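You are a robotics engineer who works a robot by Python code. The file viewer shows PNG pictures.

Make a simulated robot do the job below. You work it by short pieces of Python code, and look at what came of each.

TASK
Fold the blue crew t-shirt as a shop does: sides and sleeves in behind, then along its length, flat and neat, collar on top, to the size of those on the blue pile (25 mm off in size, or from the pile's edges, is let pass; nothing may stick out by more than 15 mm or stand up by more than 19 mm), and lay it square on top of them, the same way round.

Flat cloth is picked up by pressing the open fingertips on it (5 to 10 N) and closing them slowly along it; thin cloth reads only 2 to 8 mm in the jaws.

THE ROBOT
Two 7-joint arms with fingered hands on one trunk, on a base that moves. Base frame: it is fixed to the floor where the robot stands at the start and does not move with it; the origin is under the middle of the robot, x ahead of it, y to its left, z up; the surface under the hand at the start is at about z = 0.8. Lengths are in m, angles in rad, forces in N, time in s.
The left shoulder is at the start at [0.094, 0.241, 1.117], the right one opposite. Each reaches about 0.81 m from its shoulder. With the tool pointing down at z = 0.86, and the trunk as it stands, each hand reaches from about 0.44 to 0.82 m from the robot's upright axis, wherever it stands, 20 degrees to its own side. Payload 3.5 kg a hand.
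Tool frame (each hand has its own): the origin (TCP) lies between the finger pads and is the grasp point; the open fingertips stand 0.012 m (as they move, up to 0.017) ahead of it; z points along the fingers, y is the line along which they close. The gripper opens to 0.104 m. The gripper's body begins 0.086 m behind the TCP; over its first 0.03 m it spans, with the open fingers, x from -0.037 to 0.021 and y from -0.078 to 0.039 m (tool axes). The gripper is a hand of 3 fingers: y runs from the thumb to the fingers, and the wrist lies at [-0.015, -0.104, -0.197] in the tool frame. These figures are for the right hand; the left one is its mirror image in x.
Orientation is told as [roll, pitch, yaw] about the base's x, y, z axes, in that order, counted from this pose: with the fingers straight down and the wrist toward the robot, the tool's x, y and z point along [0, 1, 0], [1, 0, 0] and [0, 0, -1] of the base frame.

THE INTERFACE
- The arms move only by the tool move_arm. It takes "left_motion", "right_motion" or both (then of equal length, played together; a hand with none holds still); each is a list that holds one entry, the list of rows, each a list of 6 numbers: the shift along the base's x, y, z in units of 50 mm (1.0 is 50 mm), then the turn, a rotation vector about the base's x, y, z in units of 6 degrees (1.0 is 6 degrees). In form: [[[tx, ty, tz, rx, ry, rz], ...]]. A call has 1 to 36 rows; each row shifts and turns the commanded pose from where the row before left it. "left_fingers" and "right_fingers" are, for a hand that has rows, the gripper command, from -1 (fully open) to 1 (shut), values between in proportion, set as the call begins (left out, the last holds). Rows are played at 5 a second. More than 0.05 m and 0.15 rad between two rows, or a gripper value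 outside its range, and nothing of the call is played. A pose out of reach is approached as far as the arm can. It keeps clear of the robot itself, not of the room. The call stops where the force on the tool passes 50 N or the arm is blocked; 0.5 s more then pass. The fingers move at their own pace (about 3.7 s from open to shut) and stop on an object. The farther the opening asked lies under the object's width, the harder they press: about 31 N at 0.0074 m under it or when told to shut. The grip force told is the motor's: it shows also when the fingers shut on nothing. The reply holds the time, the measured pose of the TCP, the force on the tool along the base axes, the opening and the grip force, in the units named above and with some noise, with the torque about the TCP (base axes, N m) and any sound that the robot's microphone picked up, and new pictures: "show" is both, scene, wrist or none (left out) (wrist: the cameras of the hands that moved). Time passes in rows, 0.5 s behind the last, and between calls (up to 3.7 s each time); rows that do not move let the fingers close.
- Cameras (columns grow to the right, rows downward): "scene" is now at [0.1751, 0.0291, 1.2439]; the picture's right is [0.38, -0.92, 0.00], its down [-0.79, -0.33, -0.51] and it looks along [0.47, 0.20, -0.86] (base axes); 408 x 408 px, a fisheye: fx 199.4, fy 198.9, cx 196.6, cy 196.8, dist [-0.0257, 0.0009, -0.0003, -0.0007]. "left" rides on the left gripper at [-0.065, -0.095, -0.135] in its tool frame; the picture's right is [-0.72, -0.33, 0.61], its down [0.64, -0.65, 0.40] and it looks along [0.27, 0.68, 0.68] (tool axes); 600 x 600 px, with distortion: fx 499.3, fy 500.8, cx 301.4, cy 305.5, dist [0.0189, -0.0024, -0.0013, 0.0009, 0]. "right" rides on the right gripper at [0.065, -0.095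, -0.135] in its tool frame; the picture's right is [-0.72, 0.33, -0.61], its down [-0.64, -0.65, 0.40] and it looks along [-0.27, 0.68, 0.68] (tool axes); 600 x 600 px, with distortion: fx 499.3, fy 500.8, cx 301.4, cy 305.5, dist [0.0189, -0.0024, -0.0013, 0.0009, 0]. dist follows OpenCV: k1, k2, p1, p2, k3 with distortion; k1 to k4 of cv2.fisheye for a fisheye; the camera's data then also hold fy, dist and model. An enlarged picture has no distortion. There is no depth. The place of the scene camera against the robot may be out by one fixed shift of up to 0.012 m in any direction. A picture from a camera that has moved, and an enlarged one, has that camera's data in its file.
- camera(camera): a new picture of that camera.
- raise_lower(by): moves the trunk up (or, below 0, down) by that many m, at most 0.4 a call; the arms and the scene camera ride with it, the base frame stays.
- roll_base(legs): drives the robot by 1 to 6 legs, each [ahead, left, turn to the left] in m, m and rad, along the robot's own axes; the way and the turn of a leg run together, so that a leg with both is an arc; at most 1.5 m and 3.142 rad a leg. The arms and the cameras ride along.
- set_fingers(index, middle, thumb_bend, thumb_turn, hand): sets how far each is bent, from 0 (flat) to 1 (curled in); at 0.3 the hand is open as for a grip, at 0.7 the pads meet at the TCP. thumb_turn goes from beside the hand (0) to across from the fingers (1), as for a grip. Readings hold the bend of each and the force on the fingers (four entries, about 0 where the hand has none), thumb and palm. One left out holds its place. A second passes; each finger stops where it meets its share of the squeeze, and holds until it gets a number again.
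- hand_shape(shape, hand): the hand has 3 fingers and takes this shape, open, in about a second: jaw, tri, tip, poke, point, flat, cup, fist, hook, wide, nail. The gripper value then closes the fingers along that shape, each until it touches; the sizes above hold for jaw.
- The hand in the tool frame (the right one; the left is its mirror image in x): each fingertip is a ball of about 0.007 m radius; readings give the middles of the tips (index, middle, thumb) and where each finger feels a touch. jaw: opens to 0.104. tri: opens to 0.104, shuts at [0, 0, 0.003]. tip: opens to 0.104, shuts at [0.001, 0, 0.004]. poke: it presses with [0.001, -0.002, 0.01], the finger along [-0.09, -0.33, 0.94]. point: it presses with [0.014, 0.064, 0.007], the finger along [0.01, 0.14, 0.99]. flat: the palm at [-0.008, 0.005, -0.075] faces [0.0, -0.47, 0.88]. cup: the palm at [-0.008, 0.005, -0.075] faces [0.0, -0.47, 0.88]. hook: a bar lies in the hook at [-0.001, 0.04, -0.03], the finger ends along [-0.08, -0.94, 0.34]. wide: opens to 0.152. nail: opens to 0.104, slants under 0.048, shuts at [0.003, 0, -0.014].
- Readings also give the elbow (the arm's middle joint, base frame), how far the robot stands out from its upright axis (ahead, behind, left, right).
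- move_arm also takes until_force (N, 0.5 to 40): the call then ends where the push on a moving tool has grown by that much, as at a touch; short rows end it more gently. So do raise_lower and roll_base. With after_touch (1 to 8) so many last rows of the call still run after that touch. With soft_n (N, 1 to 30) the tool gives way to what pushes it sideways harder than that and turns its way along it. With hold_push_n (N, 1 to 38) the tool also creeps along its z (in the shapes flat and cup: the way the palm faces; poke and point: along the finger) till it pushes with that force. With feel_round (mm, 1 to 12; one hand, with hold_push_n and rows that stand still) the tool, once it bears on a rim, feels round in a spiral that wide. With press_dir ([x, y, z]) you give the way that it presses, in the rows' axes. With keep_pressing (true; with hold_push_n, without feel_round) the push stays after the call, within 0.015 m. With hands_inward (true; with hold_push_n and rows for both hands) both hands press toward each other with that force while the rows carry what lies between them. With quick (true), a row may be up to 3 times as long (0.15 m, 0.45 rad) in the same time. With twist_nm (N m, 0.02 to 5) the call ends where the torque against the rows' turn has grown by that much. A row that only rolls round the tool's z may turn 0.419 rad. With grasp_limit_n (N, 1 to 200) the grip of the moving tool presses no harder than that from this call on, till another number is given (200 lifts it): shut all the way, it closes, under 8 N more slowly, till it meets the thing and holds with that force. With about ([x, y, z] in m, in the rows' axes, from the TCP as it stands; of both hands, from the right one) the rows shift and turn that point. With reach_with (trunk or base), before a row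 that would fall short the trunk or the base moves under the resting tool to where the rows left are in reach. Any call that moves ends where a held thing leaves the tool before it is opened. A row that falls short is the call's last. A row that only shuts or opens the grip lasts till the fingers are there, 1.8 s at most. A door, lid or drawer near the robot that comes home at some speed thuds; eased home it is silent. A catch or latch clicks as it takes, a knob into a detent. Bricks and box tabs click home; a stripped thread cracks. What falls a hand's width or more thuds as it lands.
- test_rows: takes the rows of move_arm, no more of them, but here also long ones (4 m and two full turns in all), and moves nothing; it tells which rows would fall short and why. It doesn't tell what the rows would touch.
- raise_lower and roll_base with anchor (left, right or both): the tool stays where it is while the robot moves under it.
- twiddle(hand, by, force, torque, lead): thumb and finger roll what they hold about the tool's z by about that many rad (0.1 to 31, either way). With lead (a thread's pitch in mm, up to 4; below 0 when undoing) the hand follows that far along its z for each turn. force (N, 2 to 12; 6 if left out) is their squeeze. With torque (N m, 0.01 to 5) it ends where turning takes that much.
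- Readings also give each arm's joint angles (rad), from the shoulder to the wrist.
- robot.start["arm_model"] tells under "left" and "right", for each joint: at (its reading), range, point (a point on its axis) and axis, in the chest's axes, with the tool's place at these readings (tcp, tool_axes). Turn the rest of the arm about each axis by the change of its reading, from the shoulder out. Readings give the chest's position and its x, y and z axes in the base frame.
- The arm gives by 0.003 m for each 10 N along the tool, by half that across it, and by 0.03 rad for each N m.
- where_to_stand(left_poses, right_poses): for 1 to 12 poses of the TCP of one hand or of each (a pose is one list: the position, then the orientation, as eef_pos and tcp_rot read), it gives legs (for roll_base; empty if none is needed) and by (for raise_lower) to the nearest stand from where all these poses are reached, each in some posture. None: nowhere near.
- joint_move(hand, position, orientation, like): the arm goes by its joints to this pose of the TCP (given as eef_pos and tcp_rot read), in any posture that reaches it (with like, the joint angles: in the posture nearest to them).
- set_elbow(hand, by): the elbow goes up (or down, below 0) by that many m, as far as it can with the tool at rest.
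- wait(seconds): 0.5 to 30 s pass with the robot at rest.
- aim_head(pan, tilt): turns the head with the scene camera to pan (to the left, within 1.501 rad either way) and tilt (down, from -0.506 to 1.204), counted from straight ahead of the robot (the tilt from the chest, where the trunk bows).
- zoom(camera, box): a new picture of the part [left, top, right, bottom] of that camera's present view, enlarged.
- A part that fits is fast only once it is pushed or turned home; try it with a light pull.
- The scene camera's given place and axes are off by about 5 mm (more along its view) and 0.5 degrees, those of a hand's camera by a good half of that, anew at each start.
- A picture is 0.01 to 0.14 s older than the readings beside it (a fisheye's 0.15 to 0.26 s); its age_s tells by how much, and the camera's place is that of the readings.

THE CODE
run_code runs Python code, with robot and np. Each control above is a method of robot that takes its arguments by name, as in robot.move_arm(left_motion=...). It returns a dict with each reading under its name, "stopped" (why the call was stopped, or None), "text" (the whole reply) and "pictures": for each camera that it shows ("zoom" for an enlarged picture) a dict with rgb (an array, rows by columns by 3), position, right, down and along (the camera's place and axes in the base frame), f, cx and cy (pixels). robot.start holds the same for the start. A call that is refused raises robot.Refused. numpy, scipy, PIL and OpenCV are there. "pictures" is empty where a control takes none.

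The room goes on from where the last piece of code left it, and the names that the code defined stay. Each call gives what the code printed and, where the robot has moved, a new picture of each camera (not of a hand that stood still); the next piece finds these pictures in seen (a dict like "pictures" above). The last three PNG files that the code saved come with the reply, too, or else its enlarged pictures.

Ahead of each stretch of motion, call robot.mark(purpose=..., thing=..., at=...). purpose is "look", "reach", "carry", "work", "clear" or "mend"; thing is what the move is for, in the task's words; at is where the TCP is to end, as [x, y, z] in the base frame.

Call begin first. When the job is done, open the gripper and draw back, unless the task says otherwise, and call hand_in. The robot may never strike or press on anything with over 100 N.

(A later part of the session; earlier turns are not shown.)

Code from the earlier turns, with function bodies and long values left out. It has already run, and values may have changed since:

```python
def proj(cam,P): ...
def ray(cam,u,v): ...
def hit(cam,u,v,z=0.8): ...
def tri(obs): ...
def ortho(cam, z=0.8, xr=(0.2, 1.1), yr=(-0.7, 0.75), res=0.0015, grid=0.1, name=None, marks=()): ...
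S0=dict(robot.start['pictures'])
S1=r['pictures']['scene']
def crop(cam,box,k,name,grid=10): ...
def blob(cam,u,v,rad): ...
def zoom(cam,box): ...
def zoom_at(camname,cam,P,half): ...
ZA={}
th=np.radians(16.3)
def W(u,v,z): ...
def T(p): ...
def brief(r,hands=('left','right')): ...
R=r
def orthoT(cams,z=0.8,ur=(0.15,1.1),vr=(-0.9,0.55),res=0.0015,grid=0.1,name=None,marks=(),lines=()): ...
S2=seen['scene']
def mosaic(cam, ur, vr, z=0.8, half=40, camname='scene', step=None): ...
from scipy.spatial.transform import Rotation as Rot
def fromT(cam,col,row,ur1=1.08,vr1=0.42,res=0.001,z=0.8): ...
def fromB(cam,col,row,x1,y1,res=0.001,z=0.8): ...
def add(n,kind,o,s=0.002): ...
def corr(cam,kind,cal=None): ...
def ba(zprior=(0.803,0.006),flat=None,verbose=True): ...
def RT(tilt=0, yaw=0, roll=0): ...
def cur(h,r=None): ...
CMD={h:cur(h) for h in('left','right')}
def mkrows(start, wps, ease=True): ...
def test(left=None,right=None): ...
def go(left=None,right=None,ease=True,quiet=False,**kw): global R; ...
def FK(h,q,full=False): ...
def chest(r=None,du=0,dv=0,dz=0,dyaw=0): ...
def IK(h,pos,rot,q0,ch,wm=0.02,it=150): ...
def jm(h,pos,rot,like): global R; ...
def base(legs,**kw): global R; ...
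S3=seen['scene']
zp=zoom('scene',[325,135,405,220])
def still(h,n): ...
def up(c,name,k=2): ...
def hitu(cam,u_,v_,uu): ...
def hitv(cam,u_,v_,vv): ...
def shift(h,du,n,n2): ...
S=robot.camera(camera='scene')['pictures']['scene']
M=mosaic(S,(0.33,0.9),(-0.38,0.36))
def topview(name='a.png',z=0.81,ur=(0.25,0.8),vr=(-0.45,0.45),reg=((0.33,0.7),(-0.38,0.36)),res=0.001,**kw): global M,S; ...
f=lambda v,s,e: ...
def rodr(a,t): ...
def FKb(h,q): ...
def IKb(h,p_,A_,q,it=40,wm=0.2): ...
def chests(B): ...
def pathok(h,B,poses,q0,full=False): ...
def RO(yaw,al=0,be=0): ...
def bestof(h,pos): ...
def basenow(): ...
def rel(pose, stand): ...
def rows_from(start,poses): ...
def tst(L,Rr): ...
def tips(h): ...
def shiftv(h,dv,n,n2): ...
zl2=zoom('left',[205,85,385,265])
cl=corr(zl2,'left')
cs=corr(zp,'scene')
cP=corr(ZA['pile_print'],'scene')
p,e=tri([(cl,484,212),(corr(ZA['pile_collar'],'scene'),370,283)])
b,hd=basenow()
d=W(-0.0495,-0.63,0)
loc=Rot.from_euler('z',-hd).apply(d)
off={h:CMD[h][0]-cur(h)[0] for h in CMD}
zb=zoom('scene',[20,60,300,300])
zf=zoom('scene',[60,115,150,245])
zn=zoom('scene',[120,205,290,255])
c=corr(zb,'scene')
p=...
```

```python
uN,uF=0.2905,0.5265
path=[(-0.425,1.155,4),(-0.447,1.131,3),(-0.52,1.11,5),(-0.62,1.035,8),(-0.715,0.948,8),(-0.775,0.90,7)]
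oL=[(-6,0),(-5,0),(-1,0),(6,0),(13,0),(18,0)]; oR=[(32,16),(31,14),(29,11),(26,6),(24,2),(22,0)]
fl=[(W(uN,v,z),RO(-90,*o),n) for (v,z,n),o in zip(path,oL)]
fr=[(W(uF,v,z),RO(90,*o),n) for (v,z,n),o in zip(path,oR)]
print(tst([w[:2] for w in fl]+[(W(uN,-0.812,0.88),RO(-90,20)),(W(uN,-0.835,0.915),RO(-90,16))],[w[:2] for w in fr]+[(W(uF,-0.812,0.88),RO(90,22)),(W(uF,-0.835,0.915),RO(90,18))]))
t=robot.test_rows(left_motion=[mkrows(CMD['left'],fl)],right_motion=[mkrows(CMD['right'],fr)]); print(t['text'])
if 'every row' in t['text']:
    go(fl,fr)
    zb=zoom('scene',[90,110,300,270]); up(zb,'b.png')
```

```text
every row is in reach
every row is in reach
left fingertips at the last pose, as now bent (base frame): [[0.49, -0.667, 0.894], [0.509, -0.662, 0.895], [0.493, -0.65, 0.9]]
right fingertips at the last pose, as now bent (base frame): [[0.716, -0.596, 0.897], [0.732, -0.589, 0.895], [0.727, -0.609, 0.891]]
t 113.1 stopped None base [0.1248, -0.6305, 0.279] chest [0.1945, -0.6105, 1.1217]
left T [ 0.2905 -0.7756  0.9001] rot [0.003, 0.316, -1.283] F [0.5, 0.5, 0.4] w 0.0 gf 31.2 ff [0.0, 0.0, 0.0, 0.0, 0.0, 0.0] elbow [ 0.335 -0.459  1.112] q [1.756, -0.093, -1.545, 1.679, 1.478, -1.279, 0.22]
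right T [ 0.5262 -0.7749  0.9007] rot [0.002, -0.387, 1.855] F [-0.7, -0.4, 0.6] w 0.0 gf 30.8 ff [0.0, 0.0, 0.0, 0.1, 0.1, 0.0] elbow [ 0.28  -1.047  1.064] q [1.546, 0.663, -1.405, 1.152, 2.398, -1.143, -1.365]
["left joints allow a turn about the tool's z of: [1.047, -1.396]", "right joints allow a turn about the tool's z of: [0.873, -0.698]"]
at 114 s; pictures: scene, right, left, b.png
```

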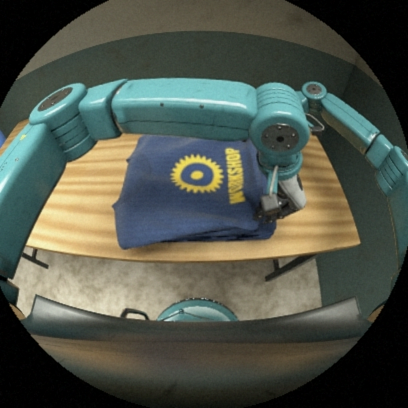

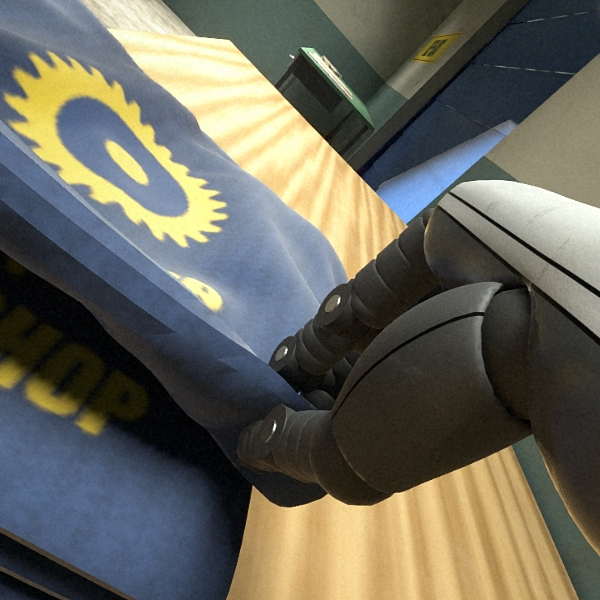

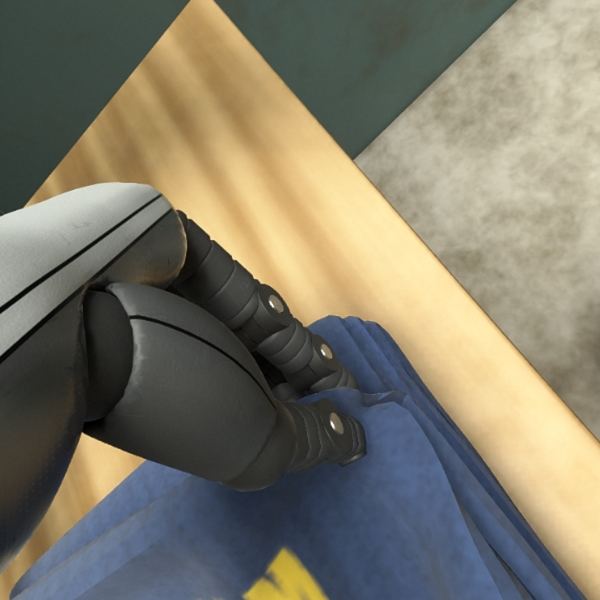

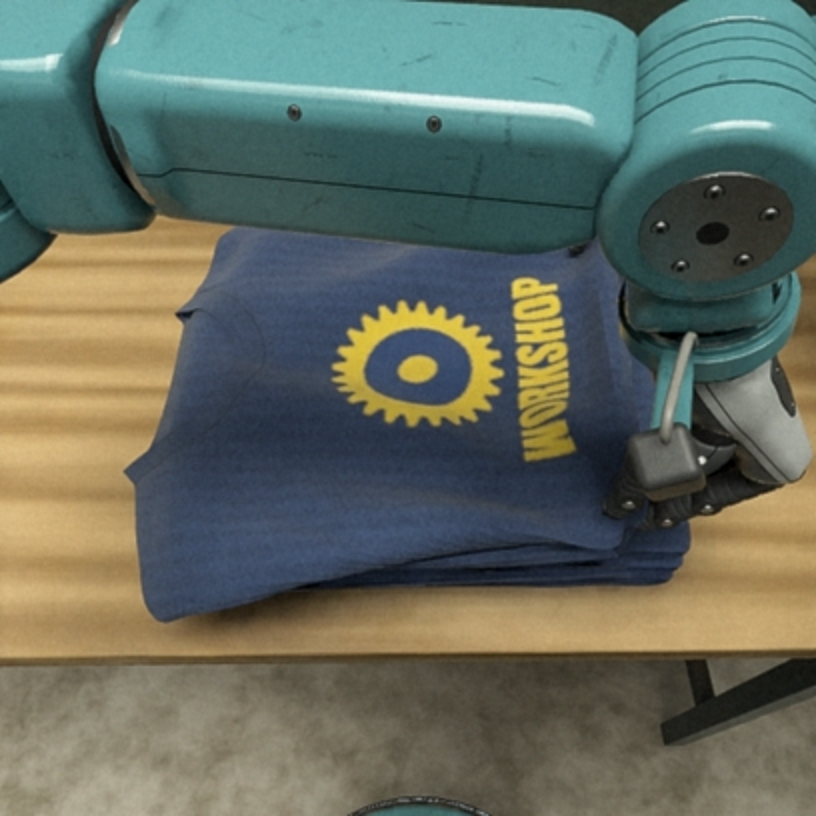

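```python
PILE=[(0.277,-0.505),(0.335,-0.47),(0.48,-0.47),(0.552,-0.50),(0.552,-0.828),(0.282,-0.826),(0.277,-0.505)]
topview('a.png',z=0.865,ur=(0.2,0.65),vr=(-0.92,-0.38),reg=((0.22,0.58),(-0.85,-0.42)),res=0.0006,lines=[PILE])
R6=seen['right'];L6=seen['left']
zf=zoom('scene',[100,195,280,260]); up(zf,'b.png')
zr=zoom('right',[60,0,380,320]); up(zr,'c.png',1.3)
```

```text
at 120 s; pictures: a.png, b.png, c.png
```

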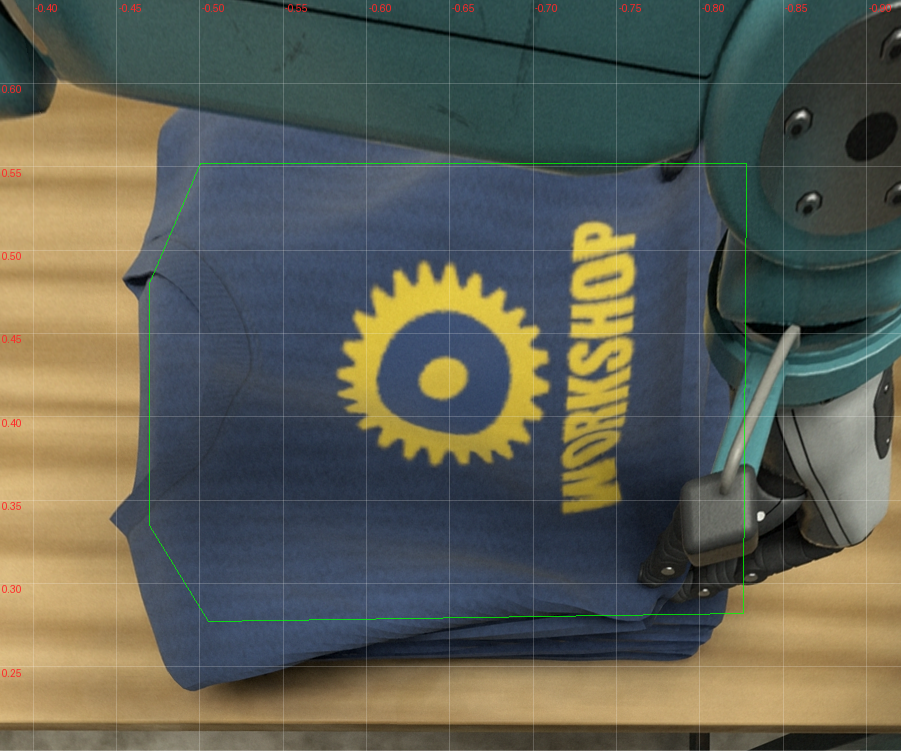

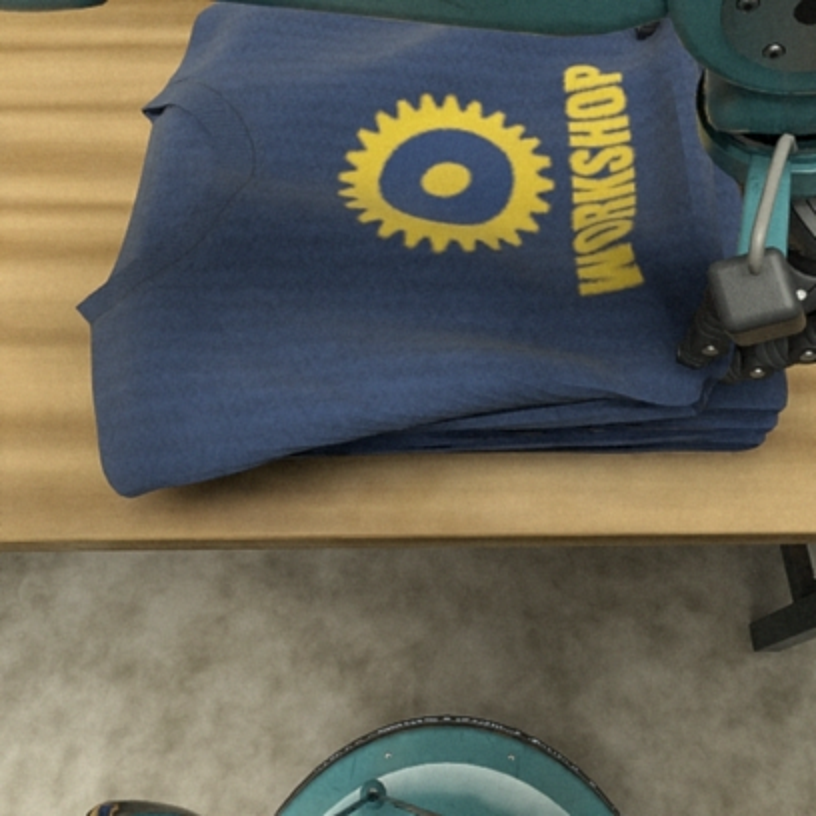

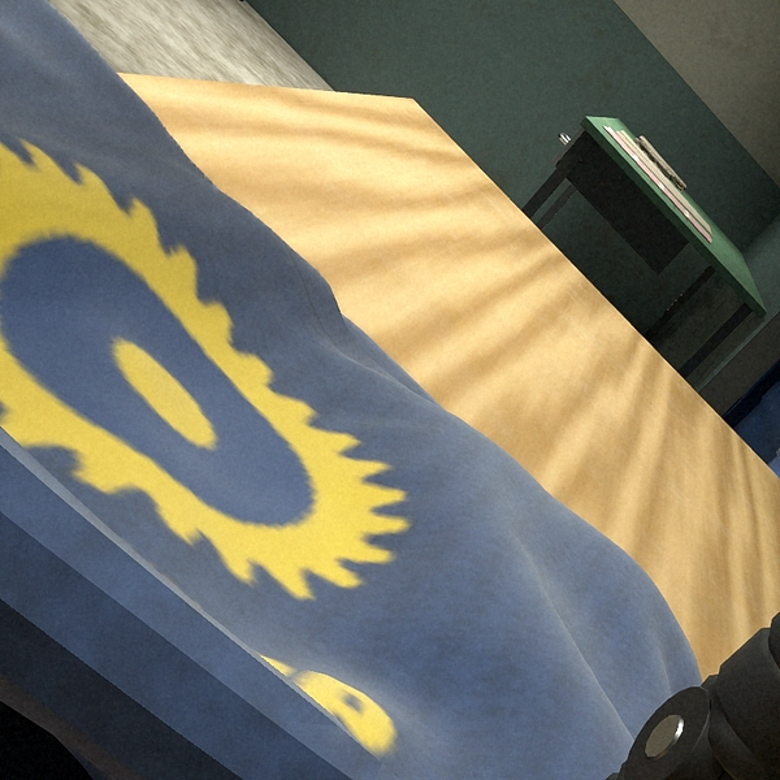

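```python
c=corr(S3,'scene'); print('table left corners',T(hit(c,26.5,228,0.8)).round(3),T(hit(c,97,95,0.8)).round(3))
c=corr(S2,'scene'); print('table left corners',T(hit(c,18,257,0.8)).round(3),T(hit(c,88,105,0.8)).round(3))
c=corr(S0['scene'],'scene'); print('left corners',T(hit(c,103,91,0.8)).round(3),T(hit(c,24,225,0.8)).round(3),'blue foot',[T(hit(c,*p,0.0)).round(2) for p in[(5,159),(30,158),(55,158)]])
orthoT([corr(S0['scene'],'scene')],z=0.8,name='a.png',ur=(0.0,1.1),vr=(0.0,1.1),res=0.002,grid=0.1)
orthoT([corr(S0['scene'],'scene')],z=0.0,name='b.png',ur=(-0.8,1.6),vr=(0.0,2.6),res=0.004,grid=0.2)
up(S0['scene'],'c.png')
```

```text
table left corners [0.235 0.554 0.8  ] [1.019 0.548 0.8  ]
table left corners [0.243 0.557 0.8  ] [1.025 0.554 0.8  ]
left corners [1.015 0.556 0.8  ] [0.267 0.554 0.8  ] blue foot [array([1.25, 2.87, 0.  ]), array([1.24, 2.13, 0.  ]), array([1.23, 1.62, 0.  ])]
at 120 s; pictures: a.png, b.png, c.png
```

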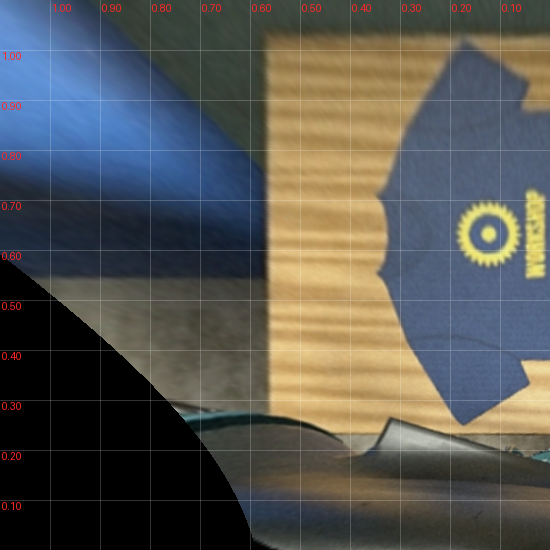

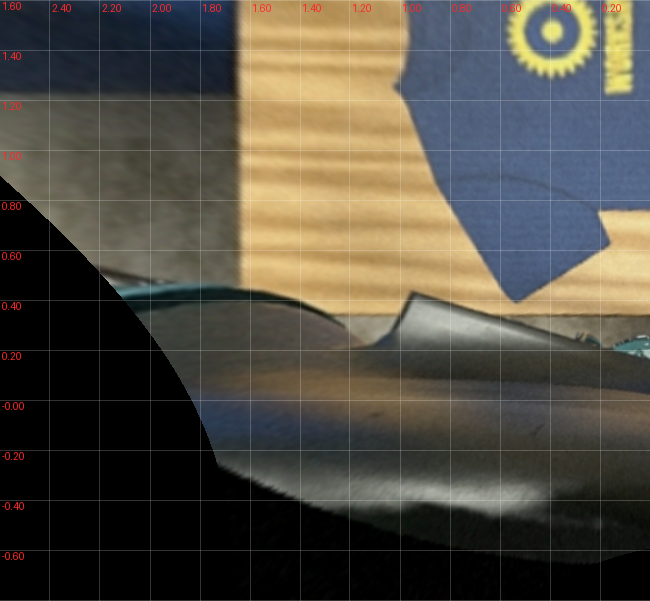

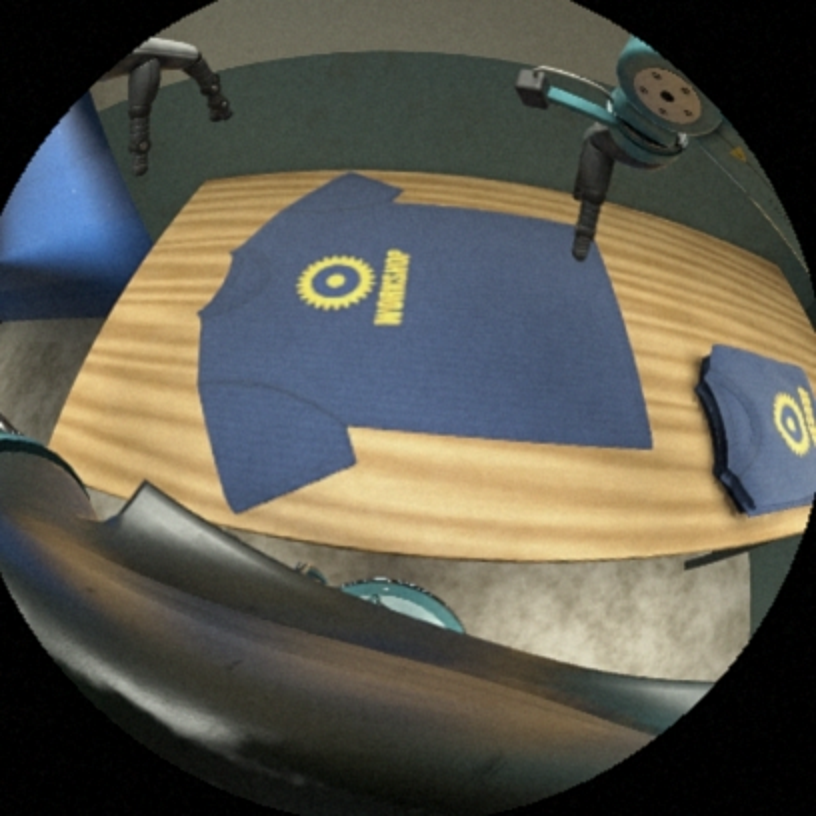

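```python
robot.mark(purpose='mend',thing='blue t-shirt, side folds opened at the shoulders',at=list(W(uN,0.66,0.84)))
path=[(-0.715,0.955,6),(-0.62,1.05,7),(-0.555,1.135,6),(-0.53,1.225,7)]
oL=[(14,0),(8,0),(4,0),(0,0)]; oR=[(22,0),(23,2),(24,4),(24,6)]
fl=[(W(uN,v,z),RO(-90,*o),n) for (v,z,n),o in zip(path,oL)]
fr=[(W(uF,v,z),RO(90,*o),n) for (v,z,n),o in zip(path,oR)]
print(tst([w[:2] for w in fl]+[(W(uN,-0.53,1.0),RO(-90,8)),(W(uN,-0.55,0.84),RO(-90,20))],[w[:2] for w in fr]+[(W(uF,-0.53,1.0),RO(90,22)),(W(uF,-0.55,0.84),RO(90,22))]))
t=robot.test_rows(left_motion=[mkrows(CMD['left'],fl)],right_motion=[mkrows(CMD['right'],fr)]); print(t['text'])
if 'every row' in t['text']:
    go(fl,fr)
    zb=zoom('scene',[40,60,300,300]); up(zb,'b.png')
```

```text
every row is in reach
every row is in reach
left fingertips at the last pose, as now bent (base frame): [[0.423, -0.433, 1.221], [0.44, -0.429, 1.221], [0.424, -0.416, 1.221]]
right fingertips at the last pose, as now bent (base frame): [[0.648, -0.361, 1.222], [0.664, -0.354, 1.223], [0.659, -0.373, 1.215]]
t 126.6 stopped None base [0.1248, -0.6305, 0.279] chest [0.1946, -0.6107, 1.1217]
left T [ 0.2902 -0.5306  1.2249] rot [-0.003, 0.004, -1.283] F [0.3, 0.5, -1.1] w 0.0 gf 31.5 ff [0.0, 0.1, 0.0, 0.0, 0.1, 0.0] elbow [ 0.269 -0.235  1.222] q [2.131, 0.66, -0.89, 1.794, 2.244, -1.672, -0.049]
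right T [ 0.5263 -0.5304  1.2247] rot [-0.11, -0.421, 1.897] F [-1.0, -1.5, -1.1] w 0.0 gf 30.5 ff [0.0, 0.0, 0.1, 0.0, 0.1, 0.1] elbow [ 0.303 -0.824  1.242] q [2.189, -0.106, -1.344, 0.445, 2.409, -1.29, -0.956]
["left joints allow a turn about the tool's z of: [1.222, -2.443]", "right joints allow a turn about the tool's z of: [2.094, 0.0]"]
at 127 s; pictures: scene, right, left, b.png
```

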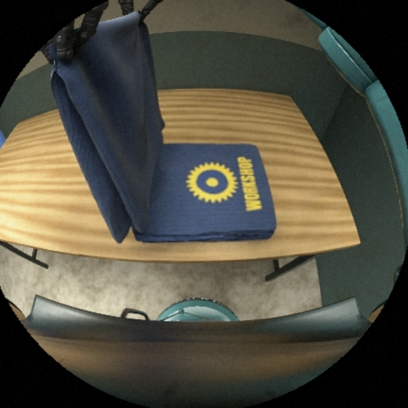

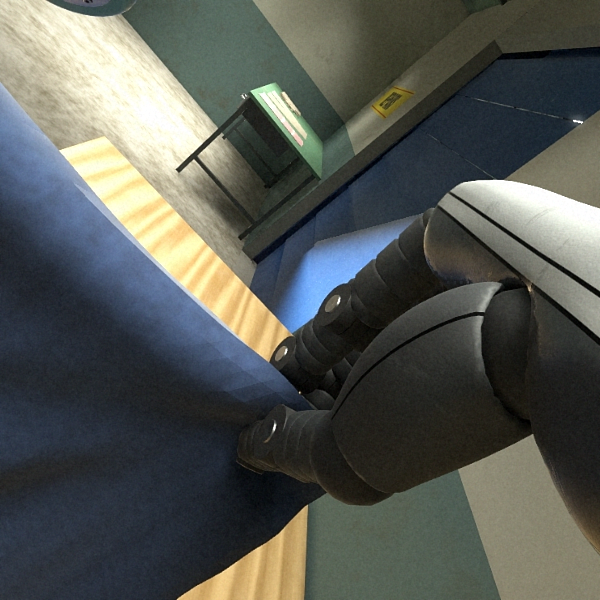

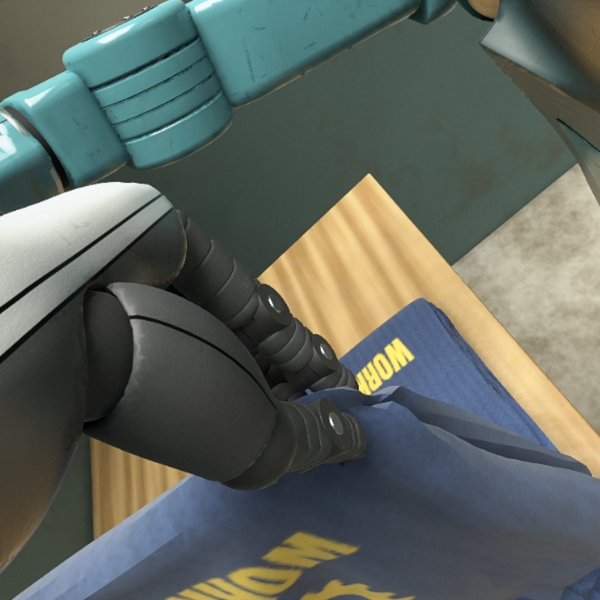

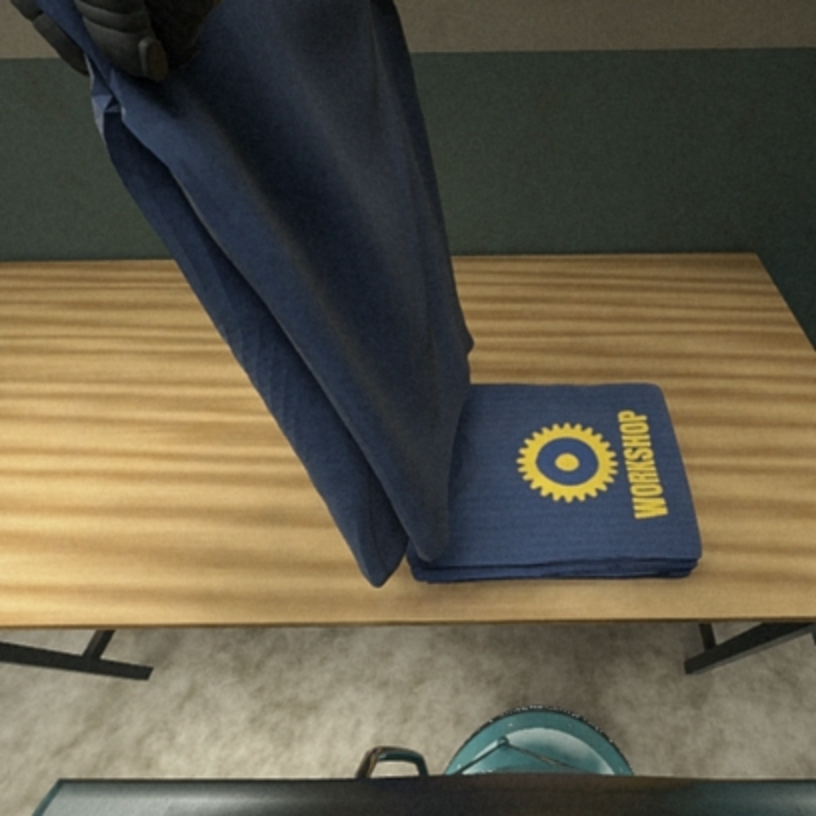

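```python
def base_by(du,dv,**kw):
    b,hd=basenow(); loc=Rot.from_euler('z',-hd).apply(W(du,dv,0)); base([[float(loc[0]),float(loc[1]),float(th-hd) if kw.pop('square',False) else 0.0]],**kw)
base_by(0,1.19)
zb=zoom('scene',[40,60,300,300]); up(zb,'b.png')
```

```text
t 133.8 stopped None base [-0.2099, 0.5286, 0.265] chest [-0.1384, 0.5477, 1.1217]
left T [0.2967 0.6723 1.2248] rot [-0.003, 0.003, -1.292] F [-0.1, -0.1, -0.4] w 0.0 gf 31.1 ff [0.0, 0.0, 0.1, 0.1, 0.1, 0.0] elbow [0.277 0.969 1.222] q [2.131, 0.66, -0.89, 1.794, 2.244, -1.67, -0.049]
right T [0.5328 0.6703 1.2247] rot [-0.11, -0.422, 1.888] F [0.1, -0.9, -0.8] w 0.0 gf 31.4 ff [0.0, 0.0, 0.0, 0.1, 0.1, 0.1] elbow [0.307 0.379 1.242] q [2.189, -0.106, -1.346, 0.445, 2.409, -1.29, -0.956]
at 134 s; pictures: scene, right, left, b.png
```

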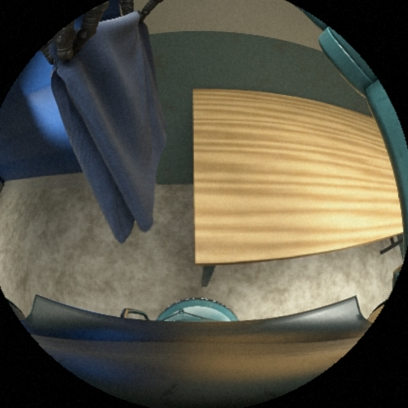

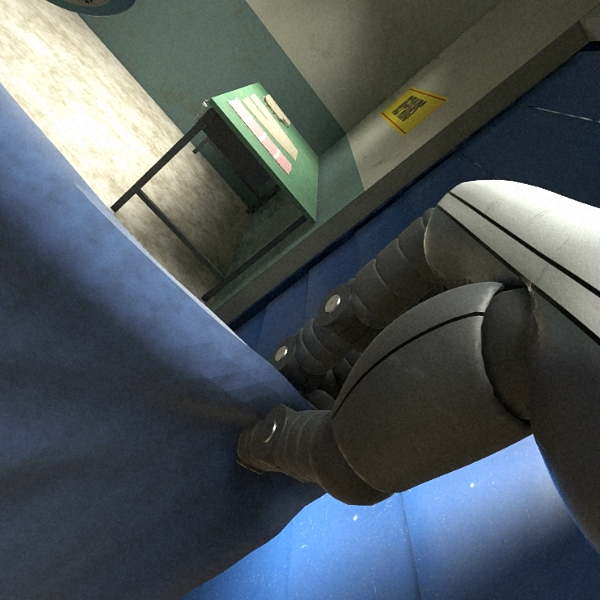

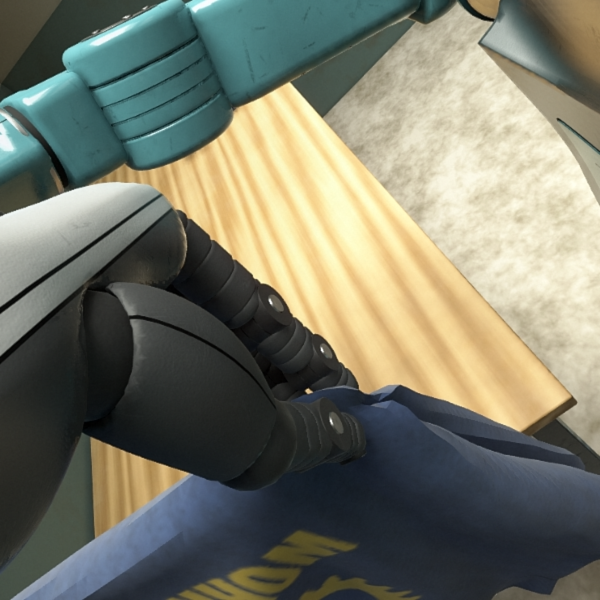

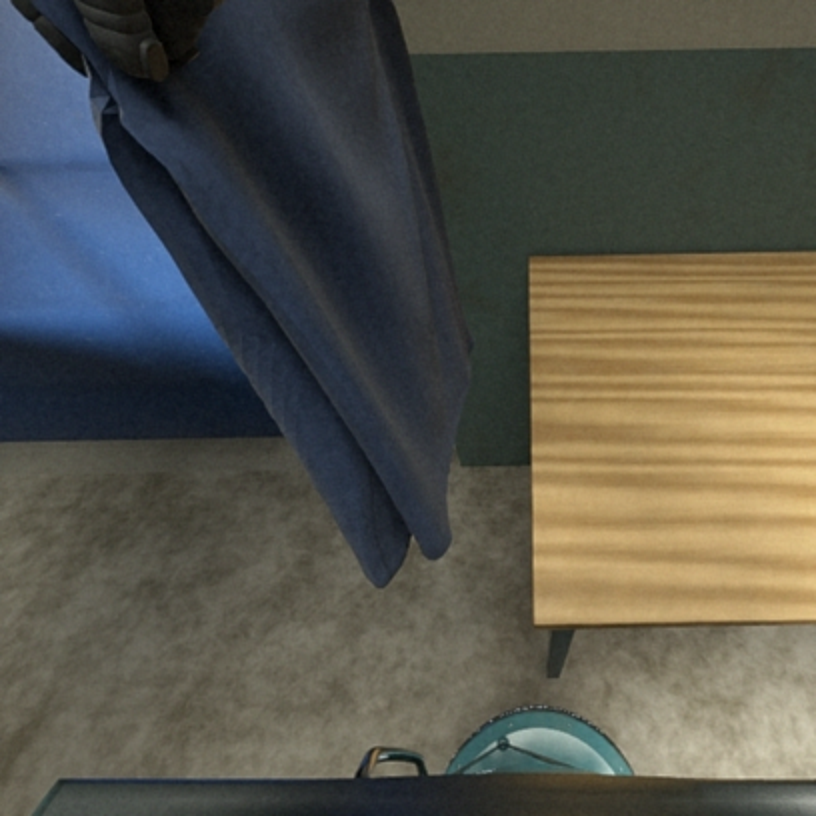

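```python
u1,u2=0.305,0.541
fl=[(W(u1,0.668,1.03),RO(-90,8),9),(W(u1,0.635,0.842),RO(-90,20),12)]
fr=[(W(u2,0.668,1.03),RO(90,23,3),9),(W(u2,0.635,0.842),RO(90,22,0),12)]
t=robot.test_rows(left_motion=[mkrows(CMD['left'],fl)],right_motion=[mkrows(CMD['right'],fr)]); print(t['text'])
if 'every row' in t['text']:
    go(fl,fr)
    zb=zoom('scene',[100,110,260,270]); up(zb,'b.png')
```

```text
every row is in reach
left fingertips at the last pose, as now bent (base frame): [[0.109, 0.692, 0.836], [0.126, 0.696, 0.836], [0.11, 0.708, 0.842]]
right fingertips at the last pose, as now bent (base frame): [[0.334, 0.762, 0.84], [0.35, 0.769, 0.838], [0.344, 0.749, 0.832]]
t 140.4 stopped None base [-0.21, 0.5289, 0.265] chest [-0.139, 0.5486, 1.1226]
left T [0.305  0.6359 0.8419] rot [-0.003, 0.349, -1.286] F [-0.1, -0.3, -0.7] w 0.0 gf 30.9 ff [0.0, 0.0, 0.0, 0.0, 0.0, 0.1] elbow [0.302 0.945 1.045] q [1.487, 0.59, -1.473, 2.203, 1.33, -1.363, 0.038]
right T [0.5408 0.6365 0.842 ] rot [-0.002, -0.38, 1.855] F [-0.4, -1.1, 0.6] w 0.0 gf 31.0 ff [0.0, 0.1, 0.0, 0.0, 0.0, 0.0] elbow [0.326 0.313 1.031] q [1.47, 0.117, -1.429, 0.822, 2.257, -0.92, -1.3]
["left joints allow a turn about the tool's z of: [3.316, -1.571]", "right joints allow a turn about the tool's z of: [0.873, -0.175]"]
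at 141 s; pictures: scene, right, left, b.png
```

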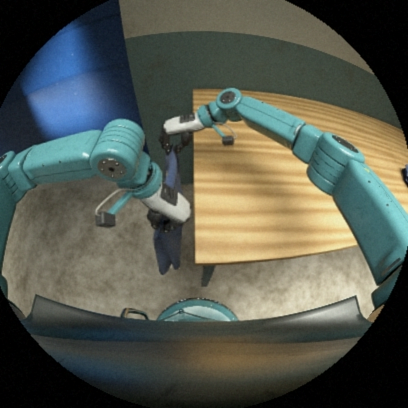

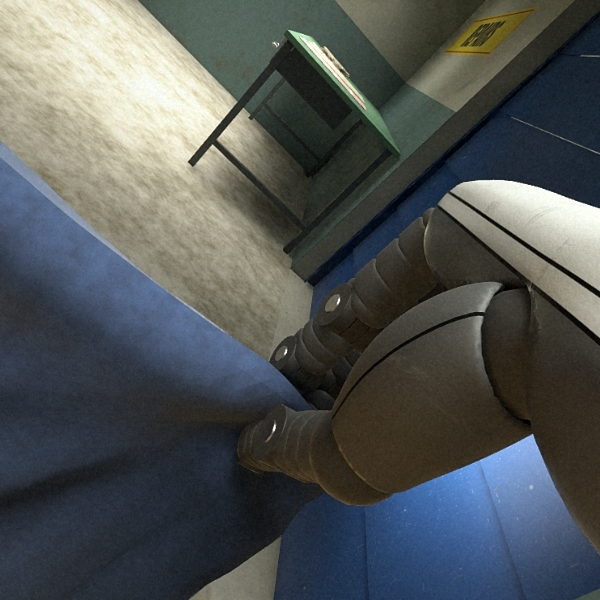

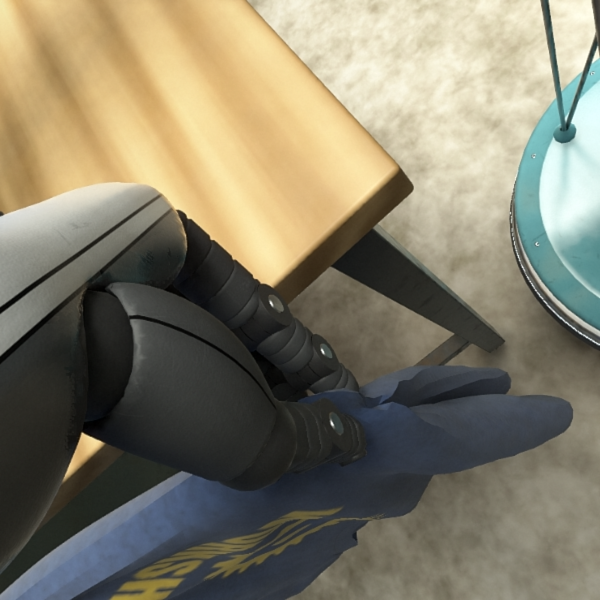

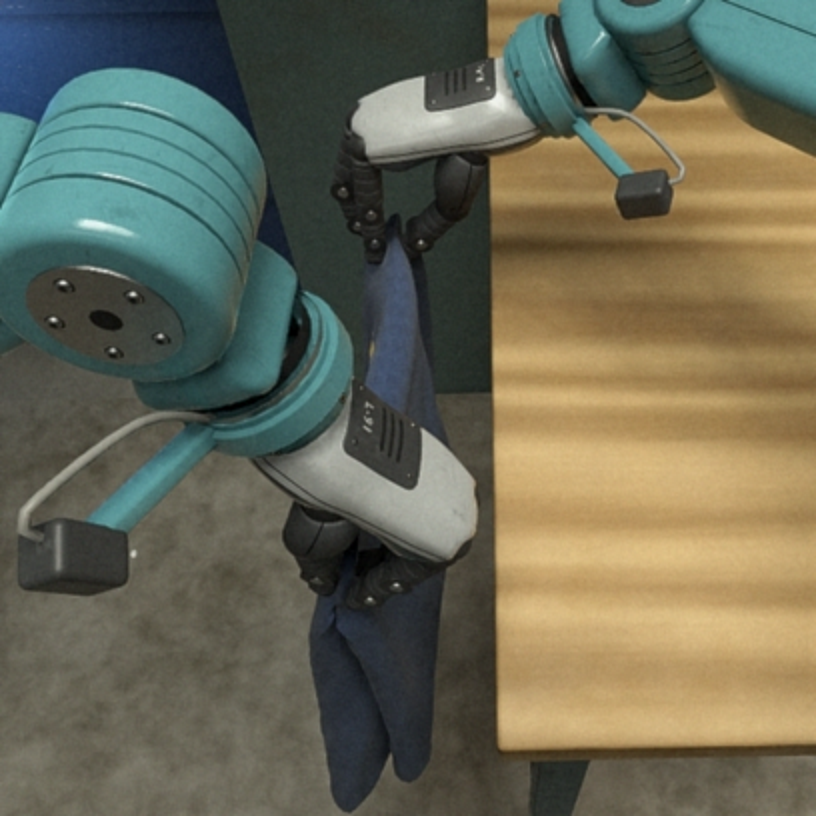

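```python
robot.mark(purpose='mend',thing='blue t-shirt, close the side folds over the table edge',at=list(W(u1,0.10,0.842)))
base_by(0,-0.29,until_force=20)
zb=zoom('scene',[40,100,240,280]); up(zb,'b.png')
topview('a.png',z=0.82,ur=(0.2,0.7),vr=(0.2,0.75),reg=((0.22,0.6),(0.3,0.62)),res=0.0007)
```

```text
t 147.0 stopped None base [-0.1283, 0.2543, 0.275] chest [-0.0582, 0.2717, 1.1226]
left T [0.3043 0.3485 0.8418] rot [-0.002, 0.351, -1.285] F [-0.1, 0.0, 0.1] w 0.0 gf 31.2 ff [0.0, 0.0, 0.1, 0.0, 0.0, 0.0] elbow [0.302 0.658 1.045] q [1.487, 0.59, -1.473, 2.204, 1.328, -1.363, 0.04]
right T [0.5406 0.3492 0.8421] rot [-0.002, -0.382, 1.859] F [0.3, -0.9, -0.3] w 0.0 gf 31.3 ff [0.0, 0.0, 0.0, 0.0, 0.0, 0.0] elbow [0.326 0.025 1.031] q [1.47, 0.117, -1.429, 0.822, 2.257, -0.92, -1.3]
at 149 s; pictures: scene, right, left, b.png, a.png
```

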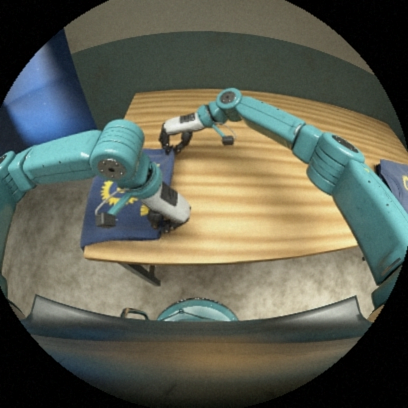

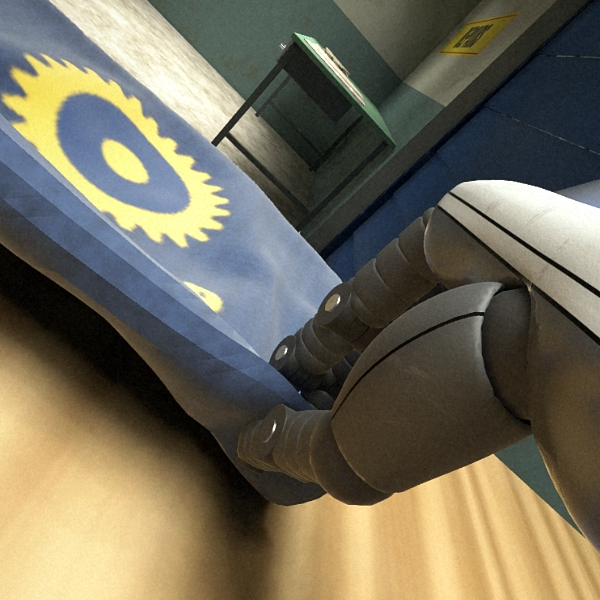

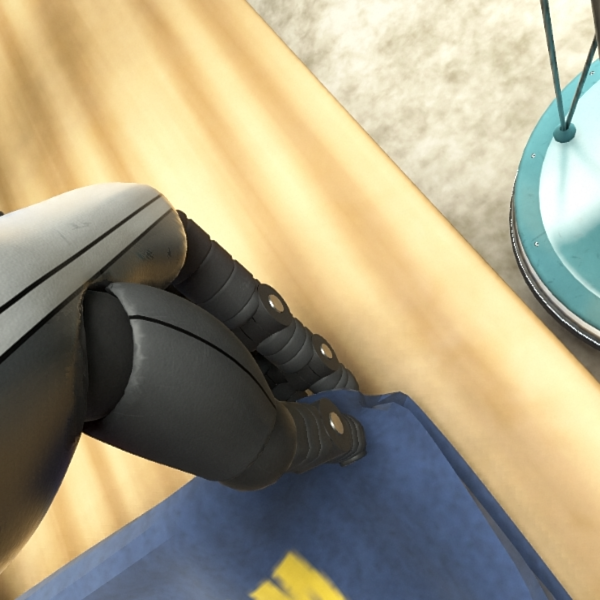

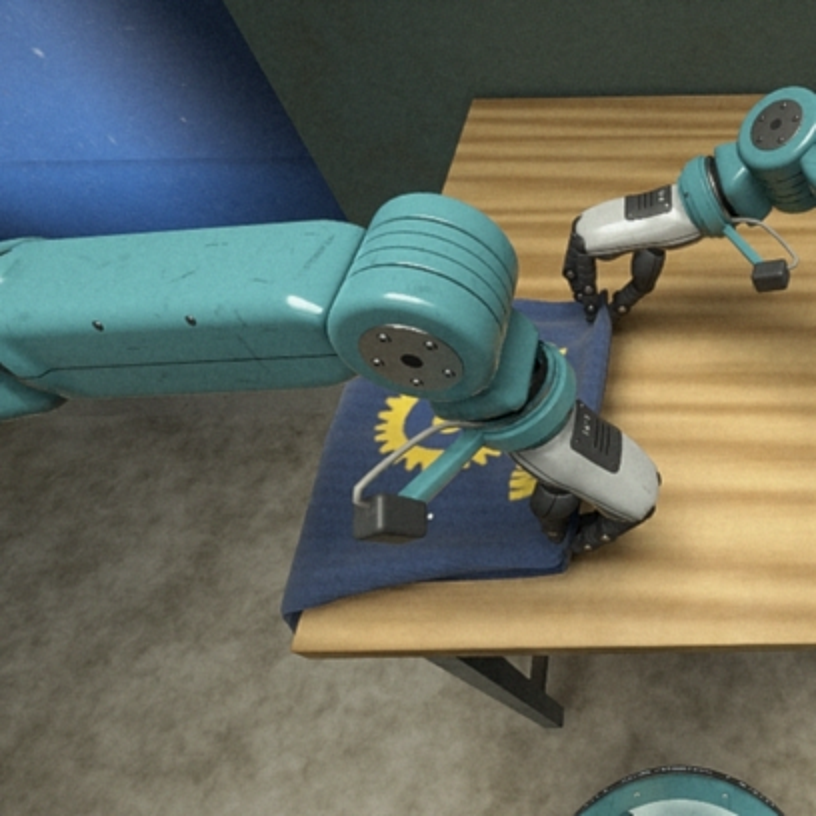

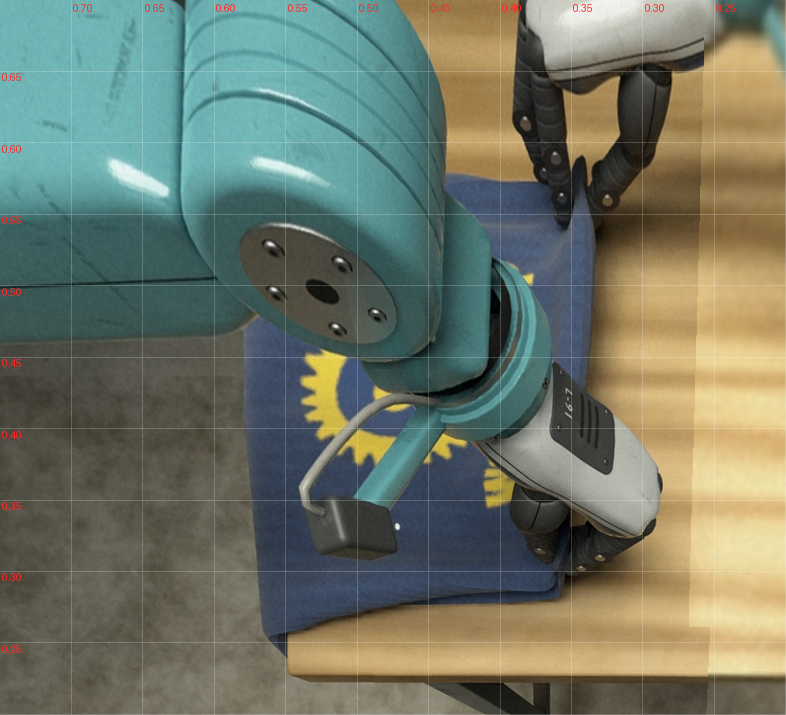

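```python
base_by(0,-0.27,until_force=20)
zb=zoom('scene',[20,100,240,280]); up(zb,'b.png')
topview('a.png',z=0.82,ur=(0.2,0.7),vr=(-0.05,0.6),reg=((0.22,0.62),(0.05,0.5)),res=0.0007)
```

```text
t 154.7 stopped None base [-0.0571, -0.0049, 0.269] chest [0.0168, 0.0132, 1.1226]
left T [0.3039 0.0787 0.8418] rot [-0.002, 0.349, -1.285] F [0.4, 0.2, -0.1] w 0.0 gf 30.7 ff [0.1, 0.0, 0.0, 0.0, 0.0, 0.0] elbow [0.302 0.388 1.045] q [1.487, 0.59, -1.473, 2.204, 1.328, -1.363, 0.04]
right T [0.5402 0.0791 0.8421] rot [-0.002, -0.381, 1.857] F [-0.1, -1.7, 0.4] w 0.0 gf 31.0 ff [0.0, 0.0, 0.0, 0.0, 0.0, 0.1] elbow [ 0.325 -0.245  1.031] q [1.47, 0.117, -1.429, 0.822, 2.257, -0.92, -1.3]
at 157 s; pictures: scene, right, left, b.png, a.png
```

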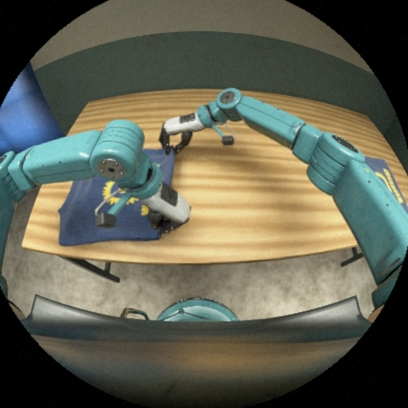

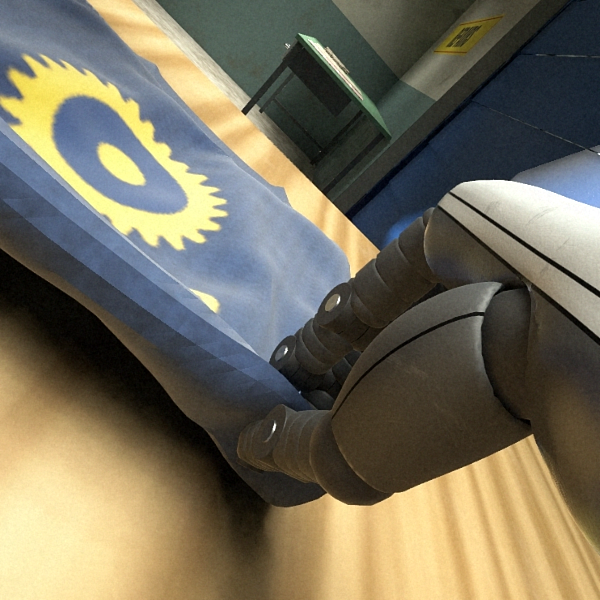

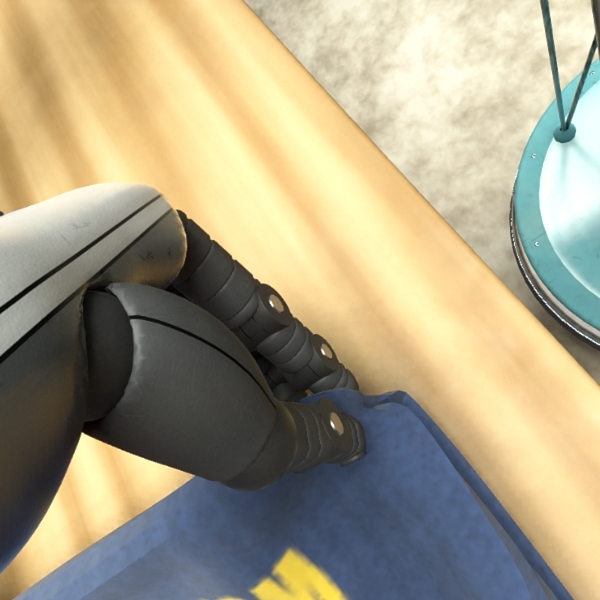

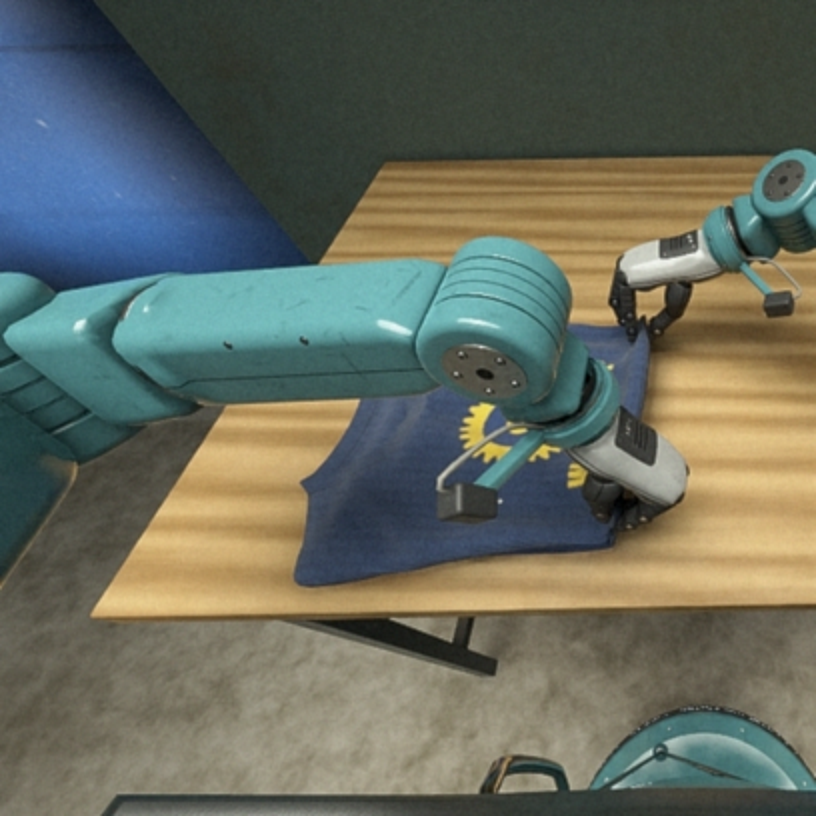

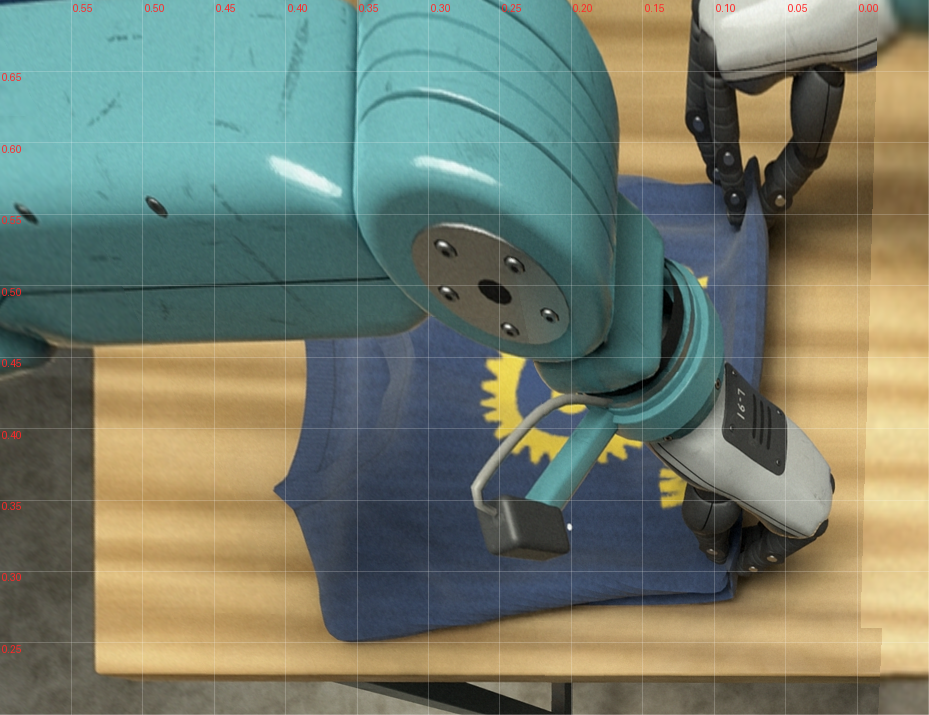

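```python
robot.mark(purpose='mend',thing='blue t-shirt, let go to reopen it',at=list(W(0.304,0.04,0.93)))
fl=[(W(0.304,0.079,0.838),RO(-90,20),7),(W(0.304,0.056,0.868),RO(-90,17),5),(W(0.304,0.05,0.94),RO(-90,5),6)]
fr=[(W(0.540,0.079,0.838),RO(90,22),7),(W(0.540,0.056,0.868),RO(90,19),5),(W(0.540,0.05,0.94),RO(90,10),6)]
test(fl,fr)
go(fl,fr,left_fingers=0.2,right_fingers=0.2)
zb=zoom('scene',[20,100,240,280]); up(zb,'b.png')
```

```text
every row is in reach
left fingertips at the last pose, as now bent (base frame): [[0.273, 0.129, 0.936], [0.291, 0.132, 0.936], [0.274, 0.145, 0.937]]
right fingertips at the last pose, as now bent (base frame): [[0.498, 0.199, 0.937], [0.515, 0.204, 0.935], [0.509, 0.185, 0.933]]
t 161.5 stopped None base [-0.0571, -0.0049, 0.269] chest [0.017, 0.013, 1.1223]
left T [0.3037 0.0498 0.9406] rot [-0.002, 0.087, -1.288] F [-0.2, -0.2, -0.3] w 0.0431 gf 0.2 ff [0.1, 0.0, 0.0, 0.0, 0.0, 0.0] elbow [0.298 0.405 1.071] q [1.552, 0.651, -1.223, 2.265, 1.553, -1.288, 0.028]
right T [0.5402 0.0497 0.9404] rot [0.0, -0.173, 1.852] F [0.0, -1.1, -1.0] w 0.0426 gf 0.1 ff [0.0, 0.1, 0.1, 0.0, 0.0, 0.0] elbow [ 0.337 -0.263  1.113] q [1.754, 0.178, -1.529, 0.977, 2.171, -1.044, -0.956]
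["left joints allow a turn about the tool's z of: [3.316, -3.316]", "right joints allow a turn about the tool's z of: [0.698, -0.349]"]
at 162 s; pictures: scene, right, left, b.png
```

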